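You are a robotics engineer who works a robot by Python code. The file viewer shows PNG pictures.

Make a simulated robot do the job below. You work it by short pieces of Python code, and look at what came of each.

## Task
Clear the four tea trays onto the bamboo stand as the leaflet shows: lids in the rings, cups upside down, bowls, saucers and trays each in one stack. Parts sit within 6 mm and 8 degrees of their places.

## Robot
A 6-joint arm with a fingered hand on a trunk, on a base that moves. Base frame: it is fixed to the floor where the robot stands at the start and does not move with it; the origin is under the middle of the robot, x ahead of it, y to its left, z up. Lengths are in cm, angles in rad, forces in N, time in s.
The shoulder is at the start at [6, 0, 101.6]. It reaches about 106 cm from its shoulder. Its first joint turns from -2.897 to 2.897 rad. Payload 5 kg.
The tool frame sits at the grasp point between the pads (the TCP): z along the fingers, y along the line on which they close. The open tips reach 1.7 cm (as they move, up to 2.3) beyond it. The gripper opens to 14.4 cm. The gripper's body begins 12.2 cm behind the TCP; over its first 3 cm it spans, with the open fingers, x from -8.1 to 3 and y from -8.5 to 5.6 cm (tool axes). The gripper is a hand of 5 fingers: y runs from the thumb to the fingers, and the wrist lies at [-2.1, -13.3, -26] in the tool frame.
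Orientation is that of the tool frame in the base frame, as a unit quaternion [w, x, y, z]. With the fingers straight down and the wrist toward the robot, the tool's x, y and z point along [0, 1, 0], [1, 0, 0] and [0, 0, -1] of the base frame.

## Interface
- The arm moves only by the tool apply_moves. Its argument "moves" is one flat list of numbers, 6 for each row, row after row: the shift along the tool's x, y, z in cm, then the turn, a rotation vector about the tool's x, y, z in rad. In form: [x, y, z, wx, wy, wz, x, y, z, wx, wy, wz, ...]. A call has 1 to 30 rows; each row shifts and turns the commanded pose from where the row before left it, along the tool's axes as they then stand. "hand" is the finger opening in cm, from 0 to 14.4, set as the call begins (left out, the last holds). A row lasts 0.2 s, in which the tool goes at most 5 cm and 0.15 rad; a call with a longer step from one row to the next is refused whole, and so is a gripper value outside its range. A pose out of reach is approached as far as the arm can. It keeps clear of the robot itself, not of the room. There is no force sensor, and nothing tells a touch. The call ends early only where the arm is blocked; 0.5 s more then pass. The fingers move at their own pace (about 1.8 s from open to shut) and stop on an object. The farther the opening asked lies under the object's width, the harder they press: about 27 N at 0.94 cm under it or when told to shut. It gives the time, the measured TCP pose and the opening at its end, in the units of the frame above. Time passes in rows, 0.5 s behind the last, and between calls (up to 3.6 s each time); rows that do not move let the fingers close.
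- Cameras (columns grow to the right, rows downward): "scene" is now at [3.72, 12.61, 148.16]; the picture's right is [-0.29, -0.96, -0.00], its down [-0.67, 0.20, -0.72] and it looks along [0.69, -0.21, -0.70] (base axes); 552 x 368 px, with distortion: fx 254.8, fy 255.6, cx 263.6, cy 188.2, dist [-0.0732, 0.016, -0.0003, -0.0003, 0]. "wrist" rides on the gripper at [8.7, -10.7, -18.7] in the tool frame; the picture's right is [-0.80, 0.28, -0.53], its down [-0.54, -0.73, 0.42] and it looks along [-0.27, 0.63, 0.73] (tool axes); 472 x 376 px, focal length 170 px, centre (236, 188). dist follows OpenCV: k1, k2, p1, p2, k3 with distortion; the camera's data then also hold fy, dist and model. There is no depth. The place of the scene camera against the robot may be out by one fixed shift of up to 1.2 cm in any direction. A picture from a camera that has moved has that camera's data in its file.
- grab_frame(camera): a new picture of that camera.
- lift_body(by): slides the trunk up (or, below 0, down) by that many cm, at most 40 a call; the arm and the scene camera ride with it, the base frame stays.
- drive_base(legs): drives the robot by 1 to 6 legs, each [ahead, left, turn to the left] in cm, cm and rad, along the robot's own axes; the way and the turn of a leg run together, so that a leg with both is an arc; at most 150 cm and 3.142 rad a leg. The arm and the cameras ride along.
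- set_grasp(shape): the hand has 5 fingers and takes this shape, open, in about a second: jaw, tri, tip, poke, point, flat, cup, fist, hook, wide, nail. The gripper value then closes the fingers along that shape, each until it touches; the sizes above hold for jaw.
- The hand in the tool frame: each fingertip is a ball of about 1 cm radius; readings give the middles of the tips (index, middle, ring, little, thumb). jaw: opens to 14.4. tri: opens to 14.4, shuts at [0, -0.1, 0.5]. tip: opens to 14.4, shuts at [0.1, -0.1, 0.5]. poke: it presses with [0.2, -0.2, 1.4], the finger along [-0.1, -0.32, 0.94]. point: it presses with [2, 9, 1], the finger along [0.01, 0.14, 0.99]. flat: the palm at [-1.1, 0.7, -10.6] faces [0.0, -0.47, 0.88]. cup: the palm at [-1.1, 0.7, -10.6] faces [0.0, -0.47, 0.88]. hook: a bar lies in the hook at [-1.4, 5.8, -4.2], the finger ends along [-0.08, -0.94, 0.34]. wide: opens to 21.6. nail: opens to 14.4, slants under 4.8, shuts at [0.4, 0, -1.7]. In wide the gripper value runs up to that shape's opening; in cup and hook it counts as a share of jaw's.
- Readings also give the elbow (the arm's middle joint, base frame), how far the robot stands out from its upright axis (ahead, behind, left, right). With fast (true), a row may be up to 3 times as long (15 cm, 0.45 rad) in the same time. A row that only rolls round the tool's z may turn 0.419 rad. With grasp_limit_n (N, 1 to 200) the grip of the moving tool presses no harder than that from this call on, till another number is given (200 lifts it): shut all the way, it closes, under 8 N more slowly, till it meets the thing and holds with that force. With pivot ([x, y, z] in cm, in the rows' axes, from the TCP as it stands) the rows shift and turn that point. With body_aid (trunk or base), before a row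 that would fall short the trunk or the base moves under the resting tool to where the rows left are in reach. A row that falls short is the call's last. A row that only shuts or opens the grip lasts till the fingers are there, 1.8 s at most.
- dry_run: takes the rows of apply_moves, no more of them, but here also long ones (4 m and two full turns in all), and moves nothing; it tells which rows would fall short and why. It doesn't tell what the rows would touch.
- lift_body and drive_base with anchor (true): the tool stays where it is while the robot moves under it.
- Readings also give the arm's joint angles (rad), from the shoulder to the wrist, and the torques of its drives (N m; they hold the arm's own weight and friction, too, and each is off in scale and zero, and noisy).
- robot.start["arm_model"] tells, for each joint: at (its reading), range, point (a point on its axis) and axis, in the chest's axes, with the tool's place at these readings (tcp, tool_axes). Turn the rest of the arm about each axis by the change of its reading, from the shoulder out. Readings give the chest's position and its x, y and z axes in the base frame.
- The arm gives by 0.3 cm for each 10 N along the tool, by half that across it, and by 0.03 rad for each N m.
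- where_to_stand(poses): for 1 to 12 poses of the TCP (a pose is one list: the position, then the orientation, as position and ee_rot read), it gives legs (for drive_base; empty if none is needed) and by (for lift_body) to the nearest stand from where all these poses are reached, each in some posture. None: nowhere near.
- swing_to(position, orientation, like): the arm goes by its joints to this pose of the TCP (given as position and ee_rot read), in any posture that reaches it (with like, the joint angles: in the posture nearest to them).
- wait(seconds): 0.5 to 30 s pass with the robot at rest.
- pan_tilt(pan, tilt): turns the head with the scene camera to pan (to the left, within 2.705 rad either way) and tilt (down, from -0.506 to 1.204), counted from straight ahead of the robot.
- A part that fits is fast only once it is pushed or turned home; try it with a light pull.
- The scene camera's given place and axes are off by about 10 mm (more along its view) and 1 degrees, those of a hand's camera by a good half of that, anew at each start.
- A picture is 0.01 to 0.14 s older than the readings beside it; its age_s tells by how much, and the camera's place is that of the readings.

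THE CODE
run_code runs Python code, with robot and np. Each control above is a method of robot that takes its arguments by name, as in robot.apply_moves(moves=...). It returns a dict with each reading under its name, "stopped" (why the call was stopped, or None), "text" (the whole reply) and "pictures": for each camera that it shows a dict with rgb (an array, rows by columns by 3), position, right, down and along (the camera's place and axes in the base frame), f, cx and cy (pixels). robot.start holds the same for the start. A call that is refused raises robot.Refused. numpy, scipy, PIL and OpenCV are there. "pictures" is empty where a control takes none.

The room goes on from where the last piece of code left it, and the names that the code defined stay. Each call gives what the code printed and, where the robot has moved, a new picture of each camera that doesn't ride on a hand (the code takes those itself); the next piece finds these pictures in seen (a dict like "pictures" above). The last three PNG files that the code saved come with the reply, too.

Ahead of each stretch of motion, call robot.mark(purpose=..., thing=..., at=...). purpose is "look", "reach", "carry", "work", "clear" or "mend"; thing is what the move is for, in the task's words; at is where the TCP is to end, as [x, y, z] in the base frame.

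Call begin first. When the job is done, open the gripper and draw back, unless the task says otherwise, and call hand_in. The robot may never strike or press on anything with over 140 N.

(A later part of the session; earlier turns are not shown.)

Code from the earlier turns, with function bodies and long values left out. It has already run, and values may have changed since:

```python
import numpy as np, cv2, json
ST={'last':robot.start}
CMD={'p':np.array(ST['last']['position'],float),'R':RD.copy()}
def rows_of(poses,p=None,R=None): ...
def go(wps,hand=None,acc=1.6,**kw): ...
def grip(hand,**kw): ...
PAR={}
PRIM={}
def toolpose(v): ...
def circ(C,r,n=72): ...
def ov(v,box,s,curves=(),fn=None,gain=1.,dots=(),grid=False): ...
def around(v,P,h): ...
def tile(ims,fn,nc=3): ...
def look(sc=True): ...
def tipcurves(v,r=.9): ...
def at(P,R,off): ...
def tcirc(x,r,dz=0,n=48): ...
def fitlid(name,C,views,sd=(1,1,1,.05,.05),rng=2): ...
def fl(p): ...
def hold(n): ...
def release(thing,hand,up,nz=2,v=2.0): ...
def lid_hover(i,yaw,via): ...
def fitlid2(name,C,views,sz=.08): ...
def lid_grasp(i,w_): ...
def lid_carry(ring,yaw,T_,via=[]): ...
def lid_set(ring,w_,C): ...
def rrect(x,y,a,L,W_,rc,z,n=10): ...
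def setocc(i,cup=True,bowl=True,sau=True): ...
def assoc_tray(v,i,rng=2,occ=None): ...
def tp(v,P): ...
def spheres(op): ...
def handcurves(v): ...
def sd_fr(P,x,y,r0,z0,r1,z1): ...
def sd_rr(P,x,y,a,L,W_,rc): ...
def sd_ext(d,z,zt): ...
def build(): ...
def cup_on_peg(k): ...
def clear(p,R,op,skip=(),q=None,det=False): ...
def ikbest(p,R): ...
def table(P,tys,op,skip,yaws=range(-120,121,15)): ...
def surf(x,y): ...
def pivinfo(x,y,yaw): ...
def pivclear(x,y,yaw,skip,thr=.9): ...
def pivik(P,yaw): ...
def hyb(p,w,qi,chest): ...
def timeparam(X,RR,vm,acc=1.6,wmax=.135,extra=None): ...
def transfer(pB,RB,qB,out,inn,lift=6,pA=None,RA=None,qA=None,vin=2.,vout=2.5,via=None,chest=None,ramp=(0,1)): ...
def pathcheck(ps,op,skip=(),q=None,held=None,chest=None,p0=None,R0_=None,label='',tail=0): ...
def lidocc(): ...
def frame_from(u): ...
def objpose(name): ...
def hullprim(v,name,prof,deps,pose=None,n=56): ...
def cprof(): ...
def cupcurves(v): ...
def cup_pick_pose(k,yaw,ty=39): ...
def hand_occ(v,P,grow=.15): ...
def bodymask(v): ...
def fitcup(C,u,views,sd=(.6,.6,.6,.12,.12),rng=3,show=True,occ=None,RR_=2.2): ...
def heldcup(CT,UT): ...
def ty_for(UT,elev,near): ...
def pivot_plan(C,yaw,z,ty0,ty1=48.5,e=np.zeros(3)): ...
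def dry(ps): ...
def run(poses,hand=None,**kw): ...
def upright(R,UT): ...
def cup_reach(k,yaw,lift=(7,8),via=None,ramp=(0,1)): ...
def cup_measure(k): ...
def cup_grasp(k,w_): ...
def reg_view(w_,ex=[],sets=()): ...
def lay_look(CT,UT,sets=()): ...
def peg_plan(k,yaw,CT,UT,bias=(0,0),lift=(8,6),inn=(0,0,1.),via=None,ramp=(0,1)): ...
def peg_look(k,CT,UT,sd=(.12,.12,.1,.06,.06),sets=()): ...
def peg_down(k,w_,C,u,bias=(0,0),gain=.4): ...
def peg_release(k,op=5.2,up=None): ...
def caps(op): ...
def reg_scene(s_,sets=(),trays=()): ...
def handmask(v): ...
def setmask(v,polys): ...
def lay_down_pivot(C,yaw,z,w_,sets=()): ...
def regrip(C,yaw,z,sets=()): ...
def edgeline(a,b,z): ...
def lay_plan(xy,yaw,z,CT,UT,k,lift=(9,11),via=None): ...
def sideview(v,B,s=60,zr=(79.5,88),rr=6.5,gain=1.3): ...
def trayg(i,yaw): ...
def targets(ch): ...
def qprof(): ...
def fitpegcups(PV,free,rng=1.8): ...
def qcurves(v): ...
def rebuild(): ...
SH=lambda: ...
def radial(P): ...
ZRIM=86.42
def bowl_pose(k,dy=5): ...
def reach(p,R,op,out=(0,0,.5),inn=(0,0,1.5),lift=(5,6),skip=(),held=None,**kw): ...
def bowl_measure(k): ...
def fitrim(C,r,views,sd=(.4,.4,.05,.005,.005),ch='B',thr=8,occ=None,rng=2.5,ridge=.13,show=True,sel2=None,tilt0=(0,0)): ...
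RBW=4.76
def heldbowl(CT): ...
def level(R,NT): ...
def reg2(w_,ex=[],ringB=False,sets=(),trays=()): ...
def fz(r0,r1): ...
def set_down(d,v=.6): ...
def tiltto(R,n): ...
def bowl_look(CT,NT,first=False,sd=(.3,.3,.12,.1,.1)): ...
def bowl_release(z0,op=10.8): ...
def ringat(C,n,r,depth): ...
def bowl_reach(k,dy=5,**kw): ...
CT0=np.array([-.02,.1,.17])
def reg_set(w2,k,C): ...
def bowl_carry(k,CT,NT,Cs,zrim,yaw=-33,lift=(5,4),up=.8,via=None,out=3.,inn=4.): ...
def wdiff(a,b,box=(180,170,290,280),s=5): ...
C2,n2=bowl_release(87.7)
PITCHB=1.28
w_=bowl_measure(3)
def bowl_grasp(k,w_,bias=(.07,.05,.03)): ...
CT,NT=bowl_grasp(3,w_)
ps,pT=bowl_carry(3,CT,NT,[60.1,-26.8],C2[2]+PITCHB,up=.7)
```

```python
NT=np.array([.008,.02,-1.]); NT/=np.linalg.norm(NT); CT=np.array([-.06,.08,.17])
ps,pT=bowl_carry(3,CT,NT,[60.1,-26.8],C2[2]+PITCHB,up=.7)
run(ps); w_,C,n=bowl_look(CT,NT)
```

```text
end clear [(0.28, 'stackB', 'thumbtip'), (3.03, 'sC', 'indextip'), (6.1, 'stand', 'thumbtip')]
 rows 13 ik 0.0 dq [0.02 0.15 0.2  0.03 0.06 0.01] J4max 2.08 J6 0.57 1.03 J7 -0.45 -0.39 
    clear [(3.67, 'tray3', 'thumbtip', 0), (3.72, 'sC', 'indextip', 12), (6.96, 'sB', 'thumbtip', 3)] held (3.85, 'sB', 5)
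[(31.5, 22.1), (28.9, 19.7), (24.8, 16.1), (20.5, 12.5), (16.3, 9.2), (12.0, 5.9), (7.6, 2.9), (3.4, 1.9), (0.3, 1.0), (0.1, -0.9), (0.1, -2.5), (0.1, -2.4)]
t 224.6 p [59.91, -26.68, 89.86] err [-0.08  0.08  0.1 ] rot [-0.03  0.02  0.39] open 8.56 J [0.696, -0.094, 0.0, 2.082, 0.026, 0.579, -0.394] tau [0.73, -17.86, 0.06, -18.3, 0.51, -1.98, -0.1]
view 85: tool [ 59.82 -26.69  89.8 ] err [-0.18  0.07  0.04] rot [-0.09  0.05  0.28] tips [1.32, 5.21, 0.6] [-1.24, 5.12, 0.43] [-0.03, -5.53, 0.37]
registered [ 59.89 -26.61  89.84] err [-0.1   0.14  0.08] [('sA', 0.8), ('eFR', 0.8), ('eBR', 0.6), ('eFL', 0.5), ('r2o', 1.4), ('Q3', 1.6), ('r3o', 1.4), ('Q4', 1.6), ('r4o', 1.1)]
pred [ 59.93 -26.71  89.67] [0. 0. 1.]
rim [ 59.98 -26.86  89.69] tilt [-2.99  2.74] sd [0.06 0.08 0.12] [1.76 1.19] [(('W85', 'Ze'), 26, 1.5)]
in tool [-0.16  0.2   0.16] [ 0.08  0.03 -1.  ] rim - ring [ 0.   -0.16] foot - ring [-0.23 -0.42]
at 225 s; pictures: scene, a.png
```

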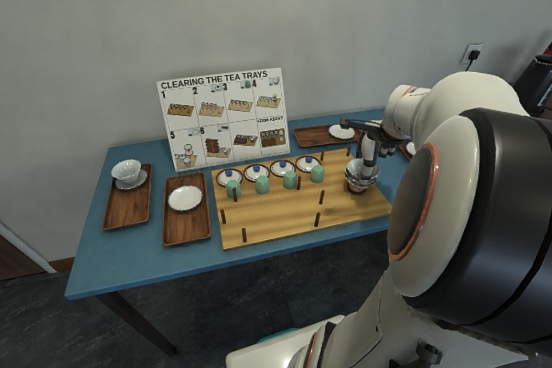

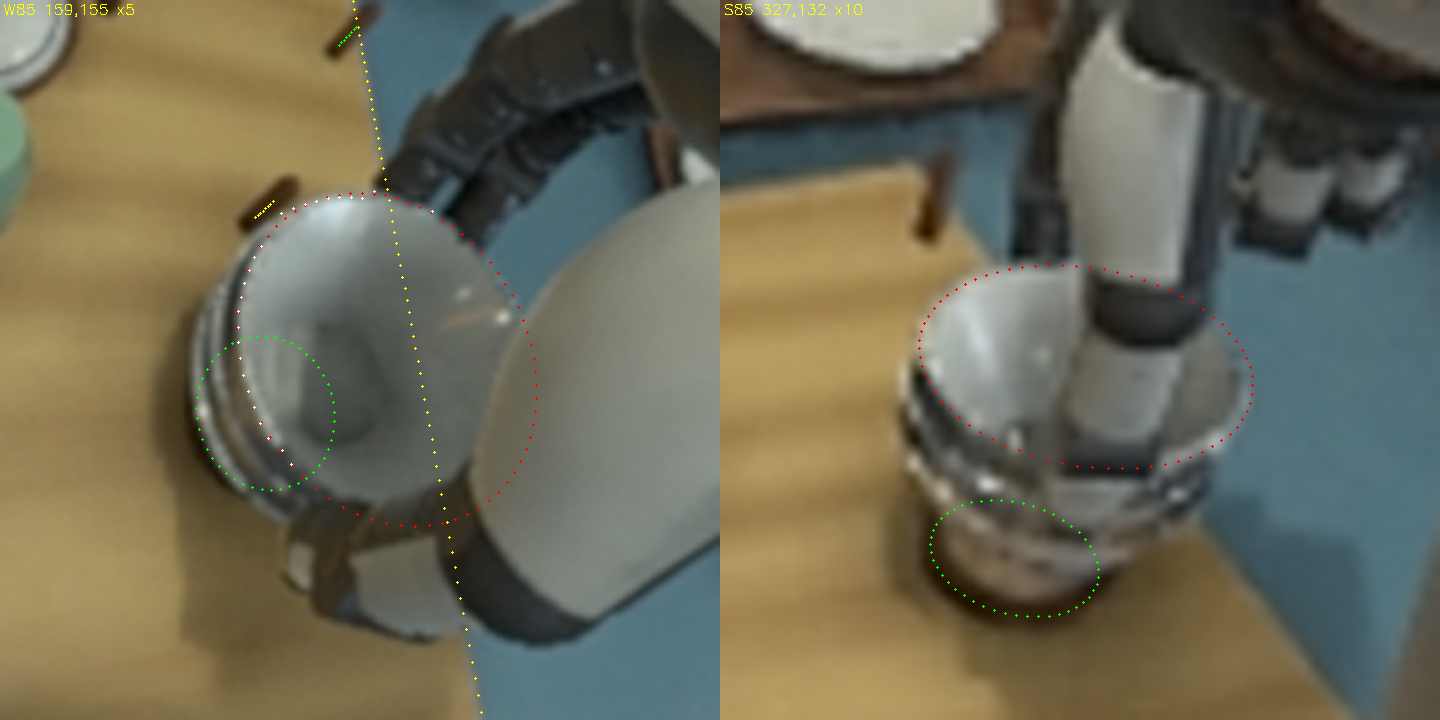

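```python
go([(CMD['p']+[.05,-.05,-.62],None,0,.5)])
w0=w_; w_,C,n=bowl_look(CT,NT,sd=(.1,.1,.05,.02,.02))
tile(wdiff(w0,w_),'b.png')
```

```text
t 226.0 p [60.11, -26.69, 89.09] err [ 0.07  0.12 -0.05] rot [-0.13 -0.03  0.23] open 8.56 J [0.695, -0.084, 0.0, 2.089, 0.033, 0.557, -0.391] tau [0.24, -17.07, -0.06, -18.4, 0.52, -1.99, -0.09]
view 86: tool [ 59.99 -26.72  89.12] err [-0.05  0.08 -0.02] rot [-0.09  0.01  0.21] tips [1.32, 5.21, 0.6] [-1.24, 5.12, 0.43] [-0.03, -5.53, 0.37]
registered [ 60.07 -26.65  89.17] err [0.03 0.15 0.03] [('sA', 1.0), ('eFR', 1.1), ('eBR', 0.5), ('eFL', 0.5), ('r2o', 1.4), ('Q3', 1.7), ('r3o', 1.9), ('Q4', 1.3), ('r4o', 1.1)]
pred [ 60.11 -26.75  89.  ] [-0.  0.  1.]
rim [ 60.09 -26.81  89.  ] tilt [0.02 0.08] sd [0.03 0.04 0.05] [0.91 0.77] [(('W86', 'Ze'), 27, 1.7)]
in tool [-0.12  0.1   0.16] [ 0.01  0.02 -1.  ] rim - ring [ 0.12 -0.11] foot - ring [ 0.11 -0.11]
at 226 s; pictures: scene, a.png, b.png
```

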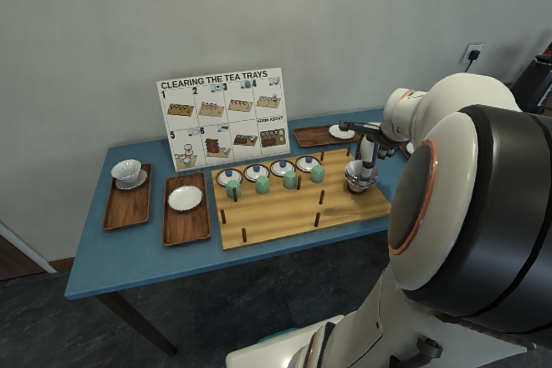

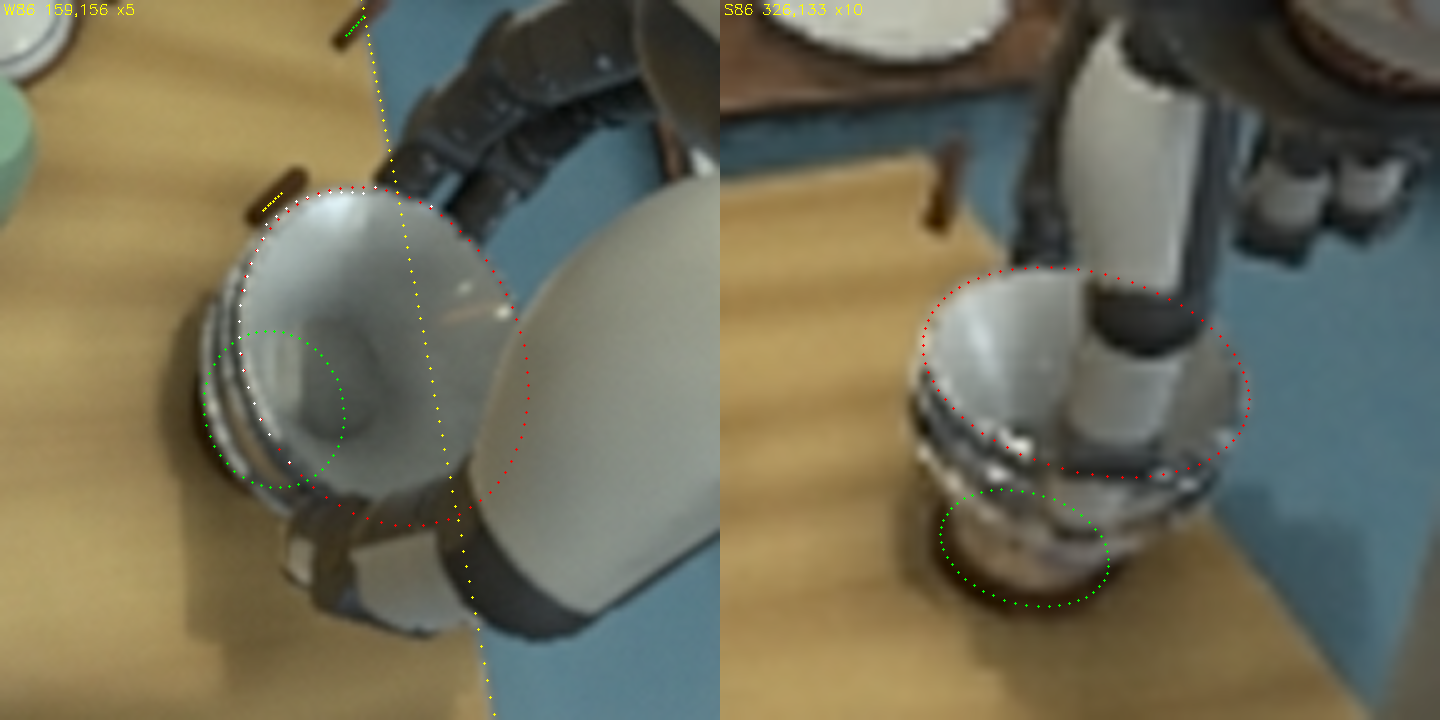

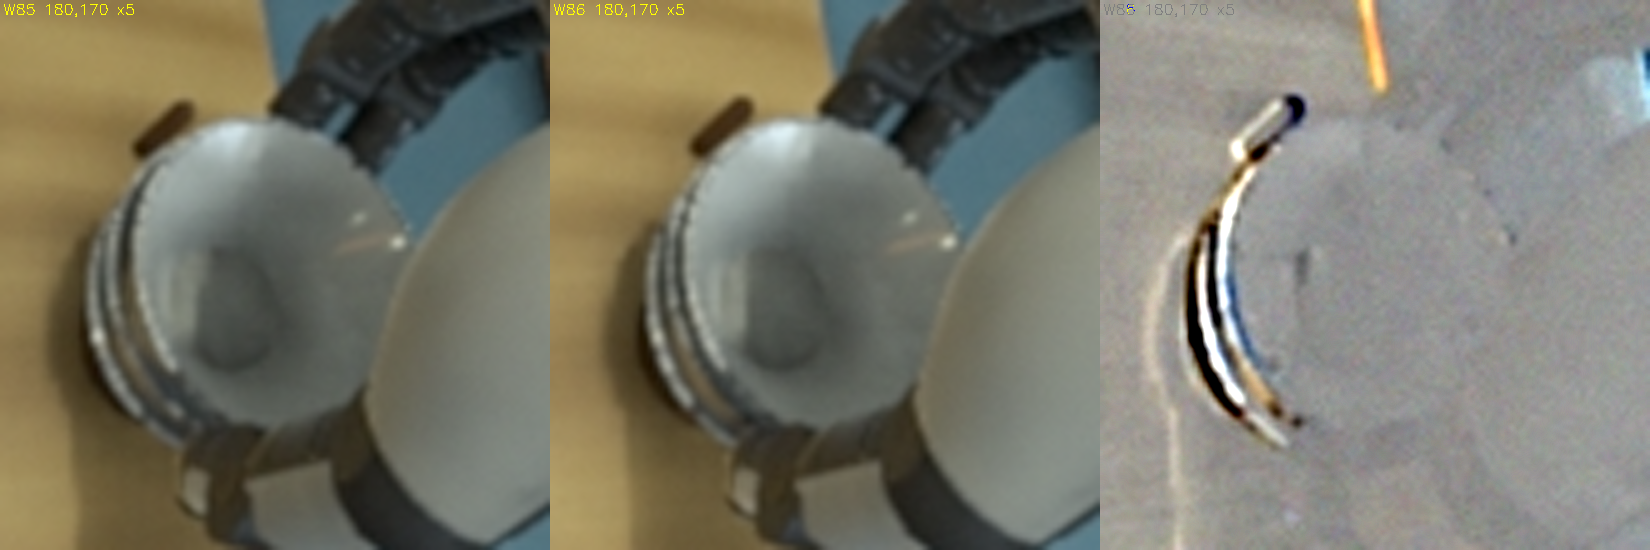

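```python
C3,n3=bowl_release(88.92)
ps=bowl_reach(1,out=(0,0,.5),inn=(0,0,1.),lift=(2,3))
print(np.array([p for p,R in ps]).round(1)); print(robot.dry_run(moves=rows_of(ps))['text'])
```

```text
t 228.5 p [60.0, -26.73, 92.47] err [-0.04  0.08  0.13] rot [-0.13 -0.03  0.23] open 10.9 J [0.695, -0.113, 0.0, 2.035, -0.014, 0.651, -0.391] tau [0.01, -16.1, -0.14, -18.32, 0.35, -1.78, -0.14]
view 87: tool [ 59.94 -26.76  92.48] err [-0.1   0.04  0.15] rot [-0.18 -0.03  0.33] tips [1.34, 6.34, 0.52] [-1.18, 6.47, 0.42] [-0.01, -6.54, 0.38]
registered [ 60.05 -26.7   92.44] err [0.01 0.11 0.1 ] [('sA', 1.2), ('eFR', 0.4), ('eBR', 0.5), ('eFL', 0.8), ('r2o', 0.6), ('Q3', 1.5), ('r3o', 1.2), ('Q4', 1.4), ('r4o', 1.1)]
rim [ 60.11 -27.09  88.81] tilt [ 0.14 -0.17] sd [0.04 0.04 0.08] [0.83 0.67] [(('W87', 'Ze'), 35, 1.1), (('S87', 'Ze'), 41, 0.7)]
off [ 0.13 -0.4 ]
end [(2.99, 'sau1', 'thumbtip'), (3.47, 'tray1', 'middletip'), (4.75, 'table', 'thumbtip')]
 rows 20 ik 0.0 dq [0.08 0.09 0.11 0.01 0.02 0.  ] J4max 2.05 J6 0.65 0.88 J7 -0.43 -0.39 
    clear [(2.25, 'bowl1', 'thumbtip', 19), (2.62, 'stackB', 'thumbtip', 0), (4.97, 'leaflet', 'middletip', 14), (5.33, 'pE', 'thumbtip', 3)] held 
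[[ 60.2 -26.4  93.1]
 [ 61.1 -24.   93.4]
 [ 62.5 -20.3  93.6]
 [ 64.  -16.2  93.8]
 [ 65.6 -12.1  93.8]
 [ 67.1  -8.   93.8]
 [ 68.6  -3.9  93.8]
 [ 70.2   0.1  93.8]
 [ 71.7   4.2  93.7]
 [ 73.2   8.3  93.6]
 [ 74.8  12.4  93.5]
 [ 76.3  16.5  93.4]
 [ 77.8  20.6  93.2]
 [ 79.4  24.6  93. ]
 [ 80.9  28.7  92.8]
 [ 82.4  32.8  92.5]
 [ 83.9  36.9  92.1]
 [ 85.3  40.5  91.5]
 [ 86.   42.4  90.6]
 [ 86.   42.4  89.7]]
every row is in reach
fingertips at the last pose, as now bent (base frame): [[90.7, 47.1, 89.4], [92.1, 45.0, 89.5], [87.1, 38.9, 97.6], [87.8, 37.5, 98.6], [80.6, 38.7, 89.3]]
at 229 s; pictures: scene, a.png
```

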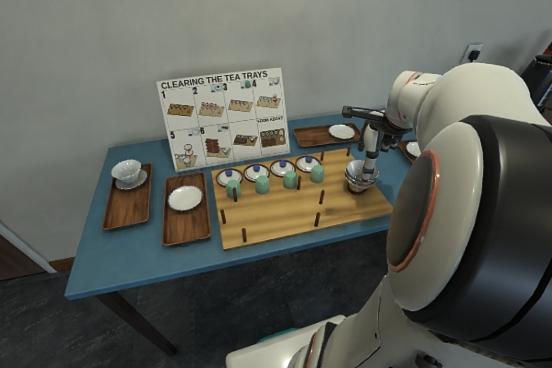

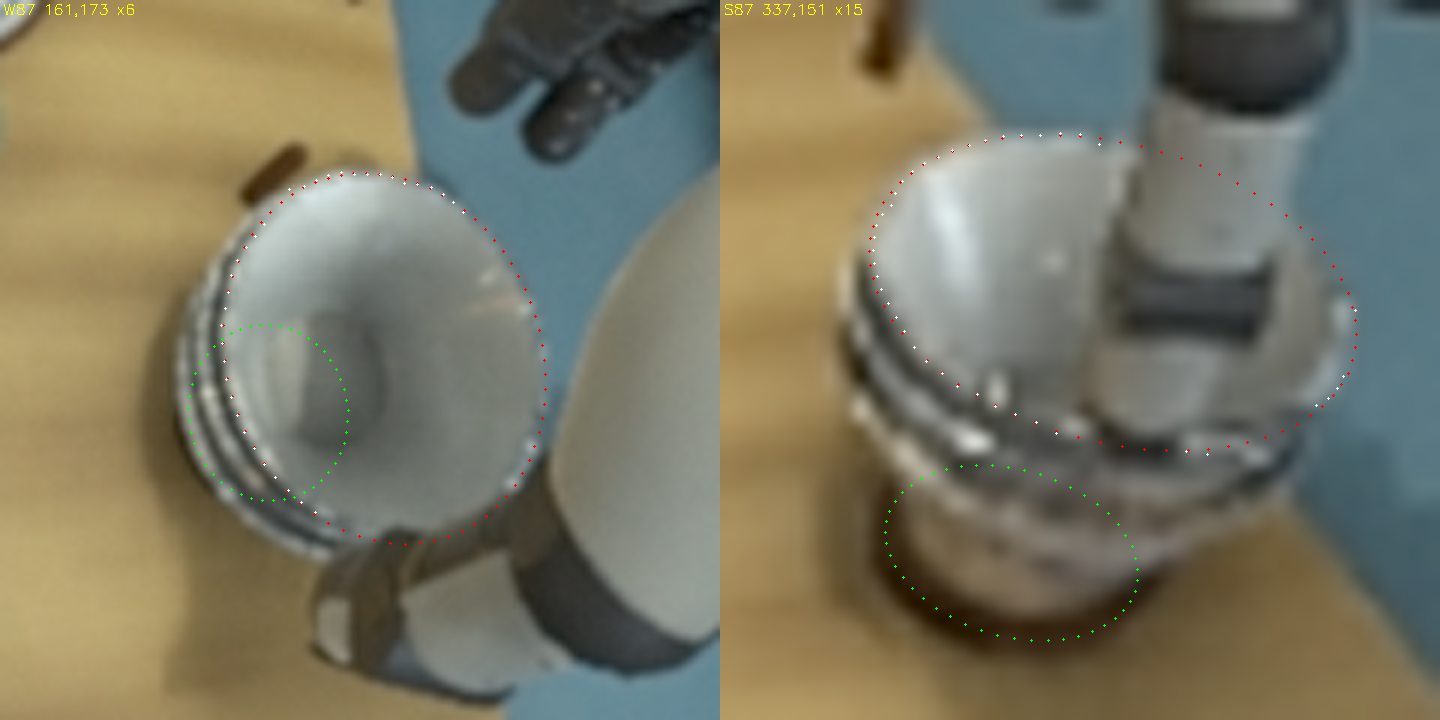

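```python
robot.mark(purpose='reach',thing='bowl on tray 1',at=fl(bowl_pose(1)[0]))
run(ps,hand=11.0); w_=bowl_measure(1)
C,n=fitrim([*PAR['B1'],ZRIM],RBW,[w_],sd=(.4,.4,.15,.03,.03),ridge=None)
s_='S'+w_[1:]
ov(s_,around(s_,[60,-26.7,85],24),20,[circ([*PAR['rB'],z],RBW,36) for z in (86.36,87.62,88.86)],'b.png',gain=1.1)
```

```text
t 233.6 p [86.21, 42.33, 90.03] err [ 0.19 -0.07  0.34] rot [ 0.14 -0.06 -0.23] open 11.06 J [-0.449, 0.651, 0.0, 1.084, -0.101, 0.871, -0.431] tau [0.39, -33.65, 0.07, -18.64, 0.47, -1.79, -0.09]
view 88: tool [86.2  42.34 90.01] err [ 0.19 -0.06  0.32] rot [-0.06 -0.16 -0.14] tips [1.3, 6.58, 0.6] [-1.19, 6.5, 0.49] [-0.03, -6.7, 0.37]
tool err [ 0.09 -0.04  0.3 ] [('bw1', 20, 1.4), ('sa1', 17, 0.7), ('tr1', 51, 0.7)]
rim [86.13 42.57 86.49] tilt [0.09 0.5 ] sd [0.06 0.02 0.1 ] [0.58 0.58] [(('W88', 'Ze'), 56, 0.5)]
at 234 s; pictures: scene, a.png, b.png
```

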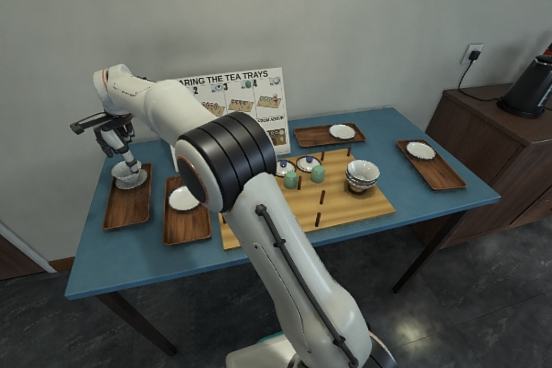

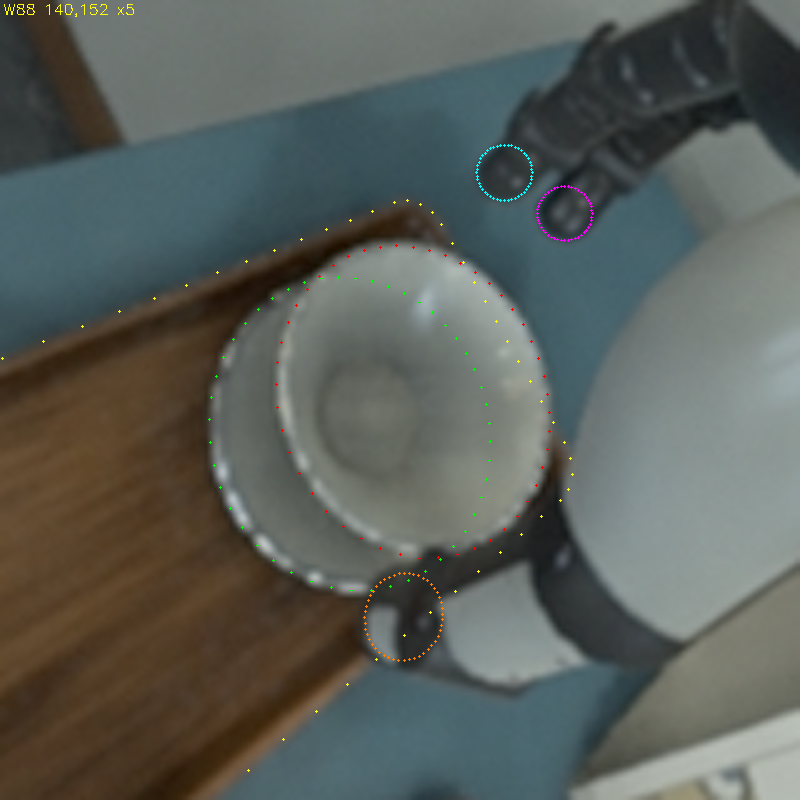

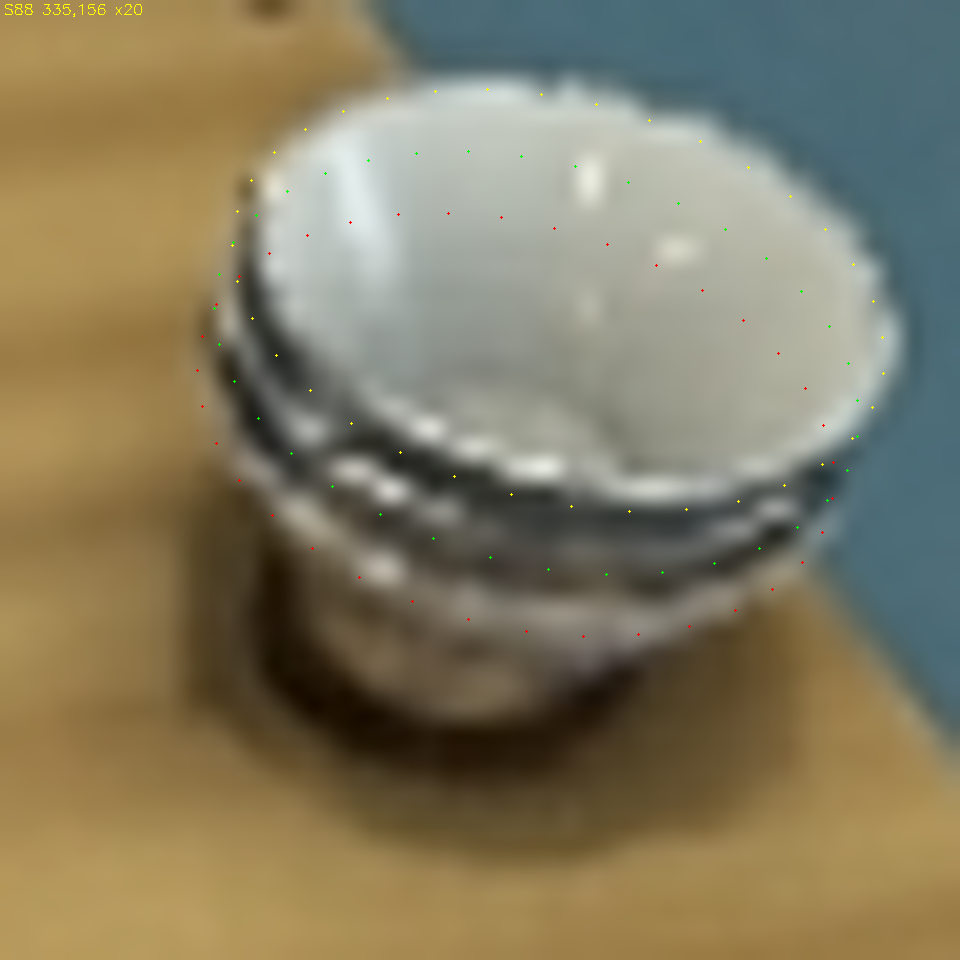

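```python
CT,NT=bowl_grasp(1,w_,bias=(.08,.0,.08))
```

```text
rim [86.17 42.57 86.42] tilt [0.02 0.08] sd [0.03 0.02 0.04] [0.26 0.24] [(('W88', 'Ze'), 56, 0.5)]
t 234.7 p [86.07, 42.4, 86.62] err [ 0.08 -0.14  0.17] rot [ 0.04 -0.   -0.07] open 11.06 J [-0.45, 0.663, 0.0, 1.15, -0.068, 0.782, -0.417] tau [0.47, -34.71, 0.11, -18.32, 0.53, -1.95, -0.09]
view 89: tool [86.   42.51 86.55] err [ 0.01 -0.04  0.11] rot [0.02 0.03 0.02] tips [1.3, 6.58, 0.6] [-1.19, 6.5, 0.49] [-0.03, -6.7, 0.37]
rim [86.22 42.58 86.41] tilt [-0.03  0.19] sd [0.03 0.02 0.04] [0.27 0.23] [(('W89', 'Ze'), 46, 0.8)]
left to go [0.15 0.07 0.01]
t 236.0 p [86.07, 42.4, 86.65] err [ 0.08 -0.14  0.2 ] rot [-0.02 -0.1  -0.23] open 8.58 J [-0.45, 0.661, 0.0, 1.15, -0.066, 0.782, -0.417] tau [0.24, -34.81, -0.01, -18.6, 0.5, -1.94, -0.07]
view 90: tool [86.01 42.5  86.59] err [ 0.02 -0.05  0.14] rot [ 0.05  0.02 -0.01] tips [1.19, 5.28, 0.62] [-1.17, 5.24, 0.54] [-0.05, -5.39, 0.43]
rim [86.1  42.57 86.43] tilt [ 0.04 -0.15] sd [0.05 0.02 0.06] [0.78 0.49] [(('W90', 'Ze'), 33, 0.5)]
in tool [0.   0.18 0.19] [ 0.    0.01 -1.  ]
at 236 s; pictures: scene, a.png
```

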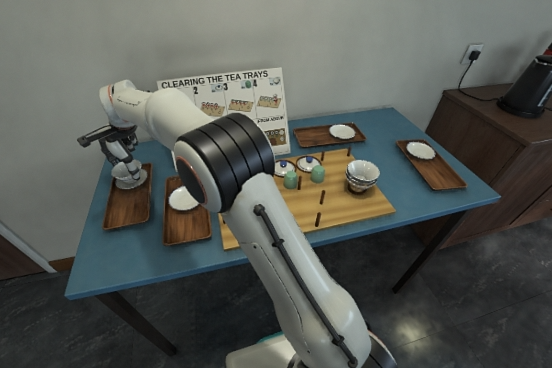

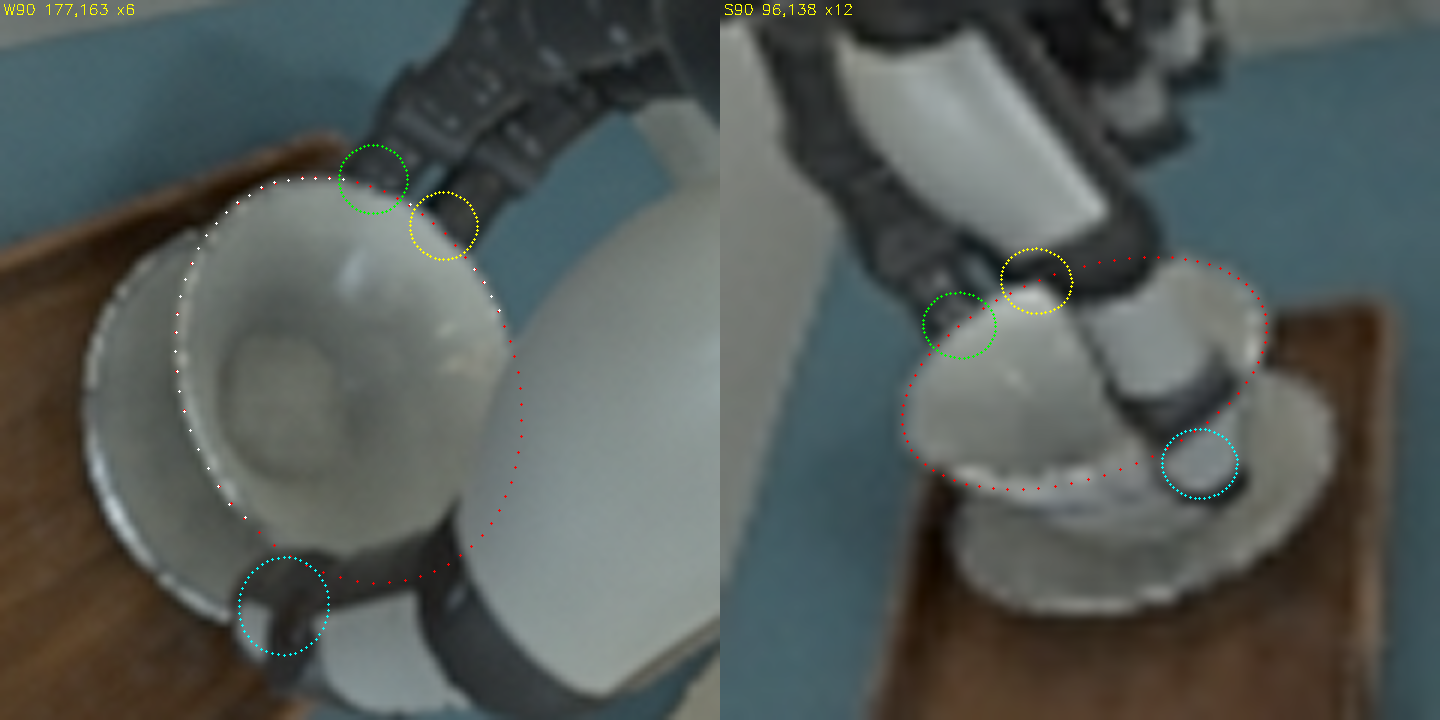

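```python
CT=np.array([-.02,.15,.19])
ps,pT=bowl_carry(1,CT,NT,[60.0,-26.68],90.1,up=.7,lift=(7,4))
print(np.array([p for p,R in ps]).round(1)); print(robot.dry_run(moves=rows_of(ps))['text'])
```

```text
end clear [(0.45, 'stackB', 'indextip'), (4.1, 'sC', 'indextip'), (7.33, 'stand', 'thumbtip')]
 rows 22 ik 0.0 dq [0.09 0.1  0.11 0.03 0.06 0.01] J4max 2.06 J6 0.61 0.85 J7 -0.43 -0.38 
    clear [(4.31, 'tray1', 'middletip', 0), (4.81, 'sC', 'indextip', 21), (6.52, 'leaflet', 'middletip', 5), (8.05, 'pC', 'thumbtip', 9)] held (4.38, 'pD', 14)
[(35.3, 26.7), (30.8, 22.4), (26.4, 18.3), (21.9, 14.4), (17.4, 10.5), (13.0, 6.8), (8.5, 3.2), (4.1, 1.7), (0.7, 1.0), (0.1, -0.7), (0.1, -2.7), (0.1, -2.8)]
[[ 86.   42.5  87.5]
 [ 85.9  42.4  89.9]
 [ 84.8  39.5  91.9]
 [ 83.3  35.5  93.1]
 [ 81.8  31.4  93.9]
 [ 80.2  27.3  94.5]
 [ 78.6  23.1  95.1]
 [ 77.1  18.9  95.5]
 [ 75.5  14.8  95.9]
 [ 73.9  10.6  96.2]
 [ 72.3   6.4  96.4]
 [ 70.8   2.3  96.6]
 [ 69.2  -1.9  96.8]
 [ 67.6  -6.1  96.8]
 [ 66.  -10.3  96.9]
 [ 64.4 -14.4  96.8]
 [ 62.8 -18.6  96.6]
 [ 61.3 -22.8  96.3]
 [ 60.1 -25.9  95.6]
 [ 59.8 -26.6  93.9]
 [ 59.8 -26.6  91.9]
 [ 59.8 -26.6  91. ]]
every row is in reach
fingertips at the last pose, as now bent (base frame): [[64.9, -28.5, 90.5], [63.5, -30.5, 90.5], [57.0, -29.0, 99.5], [56.1, -30.3, 100.4], [55.3, -23.7, 90.5]]
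at 236 s; pictures: scene
```

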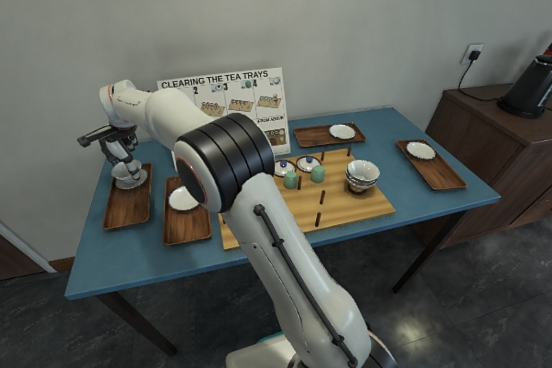

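```python
ps,pT=bowl_carry(1,CT,NT,[60.0,-26.68],90.1,up=.7,lift=(7,4),inn=4.5)
run(ps); w_,C,n=bowl_look(CT,NT,sd=(.1,.1,.05,.02,.02))
```

```text
end clear [(0.45, 'stackB', 'indextip'), (4.1, 'sC', 'indextip'), (7.33, 'stand', 'thumbtip')]
 rows 23 ik 0.0 dq [0.08 0.09 0.11 0.02 0.05 0.01] J4max 2.06 J6 0.61 0.85 J7 -0.43 -0.38 
    clear [(4.28, 'tray1', 'middletip', 0), (4.81, 'sC', 'indextip', 22), (6.61, 'leaflet', 'middletip', 5), (8.23, 'pC', 'thumbtip', 9)] held (4.42, 'tray1', 2)
[(32.6, 24.2), (28.3, 20.2), (24.0, 16.4), (19.6, 12.7), (15.3, 8.9), (11.0, 5.3), (6.7, 2.8), (2.6, 2.0), (0.0, 1.1), (0.1, -0.9), (0.1, -2.7), (0.1, -2.8)]
t 241.8 p [59.8, -26.73, 90.76] err [-0.01 -0.1  -0.2 ] rot [ 0.14 -0.01 -0.12] open 8.52 J [0.689, -0.103, 0.0, 2.065, -0.017, 0.613, -0.363] tau [-0.06, -16.79, -0.06, -18.58, 0.34, -1.83, -0.04]
view 91: tool [ 59.96 -26.44  90.71] err [ 0.15  0.19 -0.25] rot [ 0.2  -0.02 -0.11] tips [1.29, 5.2, 0.61] [-1.27, 5.15, 0.65] [-0.05, -5.39, 0.43]
registered [ 59.88 -26.48  90.74] err [ 0.06  0.15 -0.22] [('sA', 0.8), ('eFR', 1.1), ('eBR', 0.4), ('eFL', 0.5), ('r2o', 1.6), ('Q3', 1.5), ('r3o', 1.7), ('Q4', 1.4), ('r4o', 1.1)]
pred [ 59.99 -26.58  90.55] [ 0. -0.  1.]
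rim [ 59.97 -26.55  90.54] tilt [-0.02  1.51] sd [0.03 0.04 0.05] [0.95 0.74] [(('W91', 'Ze'), 27, 1.5)]
in tool [-0.    0.12  0.2 ] [ 0.02  0.03 -1.  ] rim - ring [0.   0.15] foot - ring [-0.13  0.15]
at 242 s; pictures: scene, a.png
```

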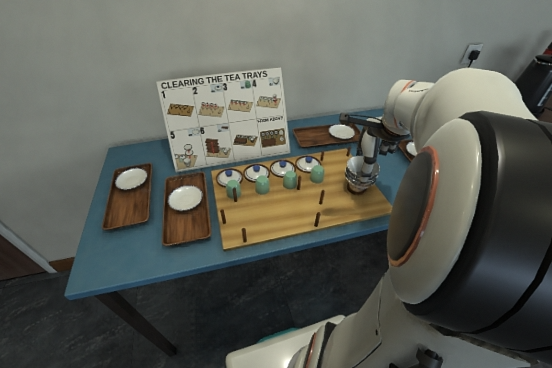

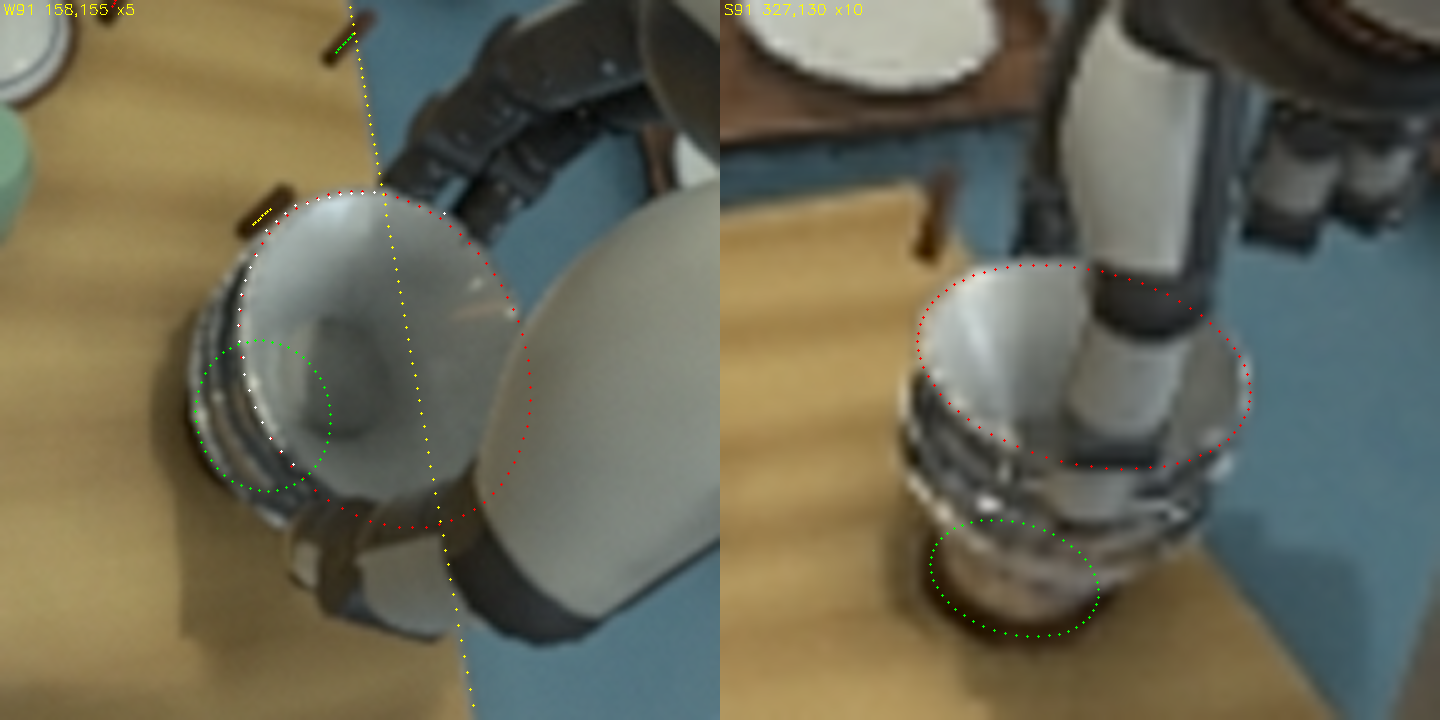

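```python
go([(CMD['p']+[.0,-.02,-.47],None,0,.5)])
w0=w_; w_,C,n=bowl_look(CT,NT,sd=(.1,.1,.05,.02,.02))
tile(wdiff(w0,w_),'b.png')
```

```text
t 242.5 p [59.78, -26.61, 90.46] err [-0.03  0.04 -0.03] rot [ 0.09  0.09 -0.28] open 8.52 J [0.689, -0.099, 0.0, 2.068, -0.012, 0.604, -0.365] tau [0.28, -17.17, 0.08, -17.9, 0.48, -1.97, -0.06]
view 92: tool [ 59.78 -26.59  90.42] err [-0.03  0.06 -0.07] rot [ 0.15 -0.01 -0.11] tips [1.29, 5.2, 0.61] [-1.27, 5.15, 0.65] [-0.13, -5.33, 0.4]
registered [ 59.86 -26.51  90.43] err [ 0.05  0.14 -0.06] [('sA', 0.8), ('eFR', 1.0), ('eBR', 0.5), ('eFL', 0.6), ('r2o', 1.4), ('Q3', 1.6), ('r3o', 1.4), ('Q4', 1.5), ('r4o', 1.2)]
pred [ 59.98 -26.61  90.24] [-0. -0.  1.]
rim [ 59.98 -26.61  90.24] tilt [0.13 0.87] sd [0.03 0.04 0.05] [0.93 0.75] [(('W92', 'Ze'), 27, 1.5)]
in tool [-0.02  0.15  0.19] [ 0.01  0.03 -1.  ] rim - ring [0.01 0.08] foot - ring [-0.07  0.09]
at 243 s; pictures: scene, a.png, b.png
```

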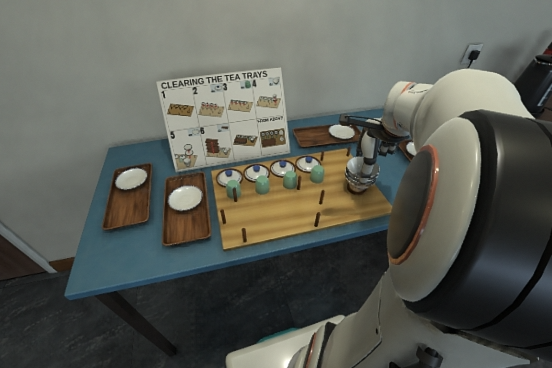

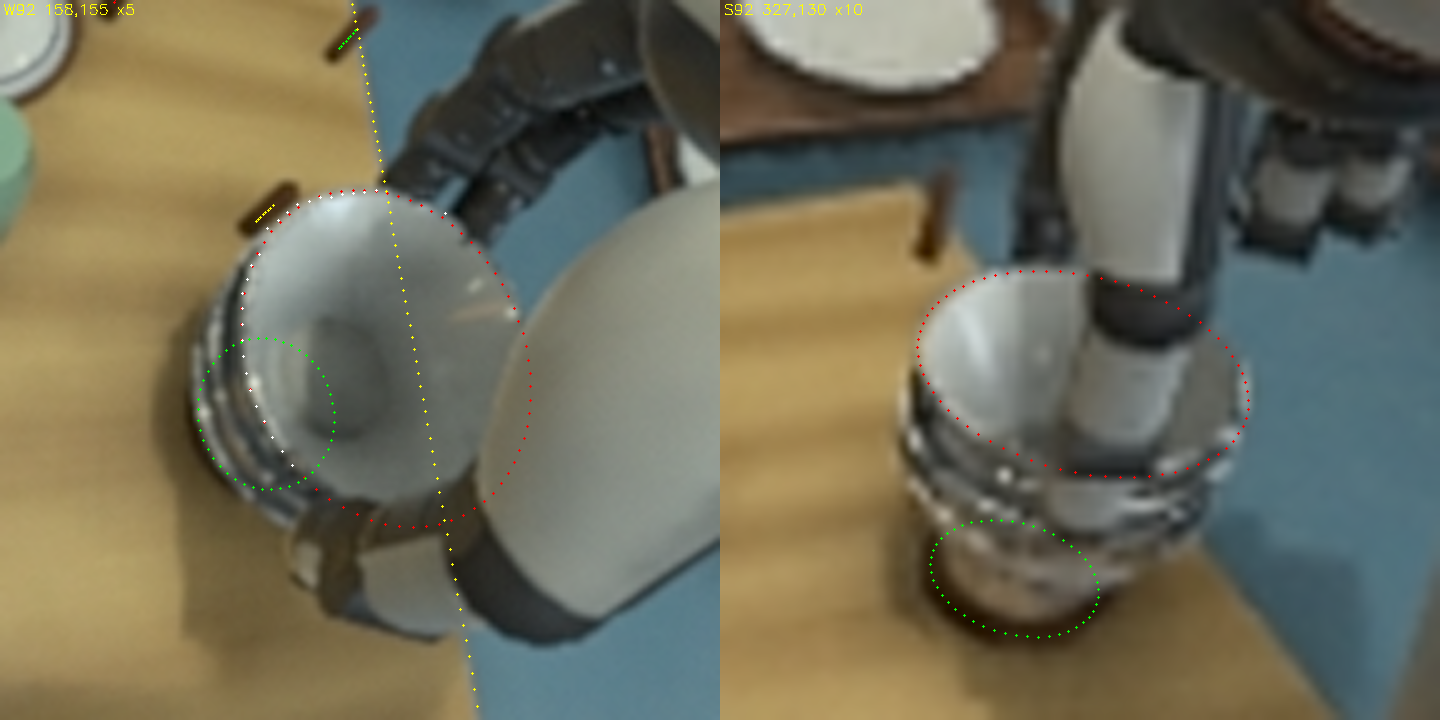

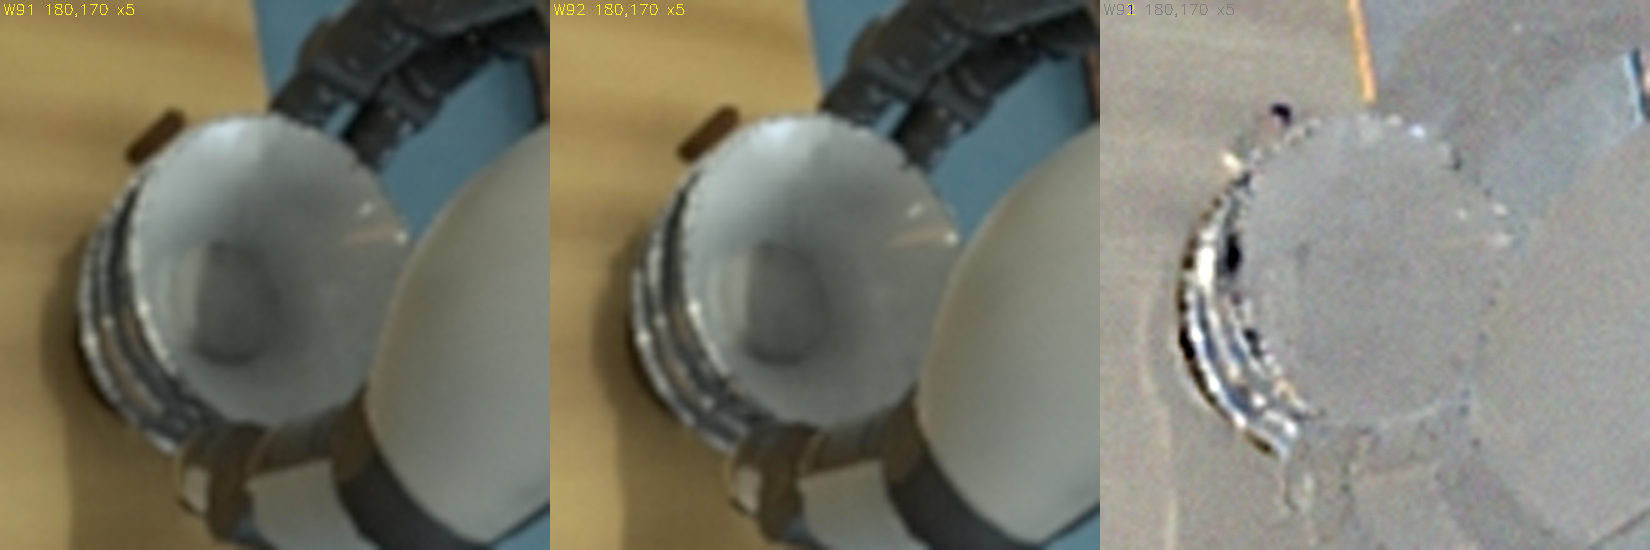

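```python
C4,n4=bowl_release(90.15)
```

```text
t 244.9 p [59.83, -26.5, 93.92] err [0.02 0.15 0.23] rot [ 0.14 -0.01 -0.28] open 10.78 J [0.689, -0.129, 0.0, 2.012, -0.059, 0.702, -0.367] tau [-0.15, -15.71, -0.05, -18.31, 0.33, -1.84, -0.06]
view 93: tool [ 59.67 -26.45  93.89] err [-0.14  0.2   0.2 ] rot [ 0.16  0.03 -0.09] tips [1.3, 6.28, 0.59] [-1.25, 6.38, 0.54] [0.01, -6.53, 0.4]
registered [ 59.8  -26.44  93.84] err [-0.01  0.21  0.15] [('sA', 0.8), ('eFR', 0.7), ('eBR', 0.4), ('eFL', 0.9), ('r2o', 0.8), ('Q3', 1.5), ('r3o', 0.9), ('Q4', 1.3), ('r4o', 1.0)]
rim [ 60.28 -26.85  89.98] tilt [-0.04  0.75] sd [0.03 0.04 0.06] [0.76 0.56] [(('W93', 'Ze'), 38, 1.4), (('S93', 'Ze'), 46, 1.1)]
off [ 0.31 -0.16]
at 245 s; pictures: scene, a.png
```

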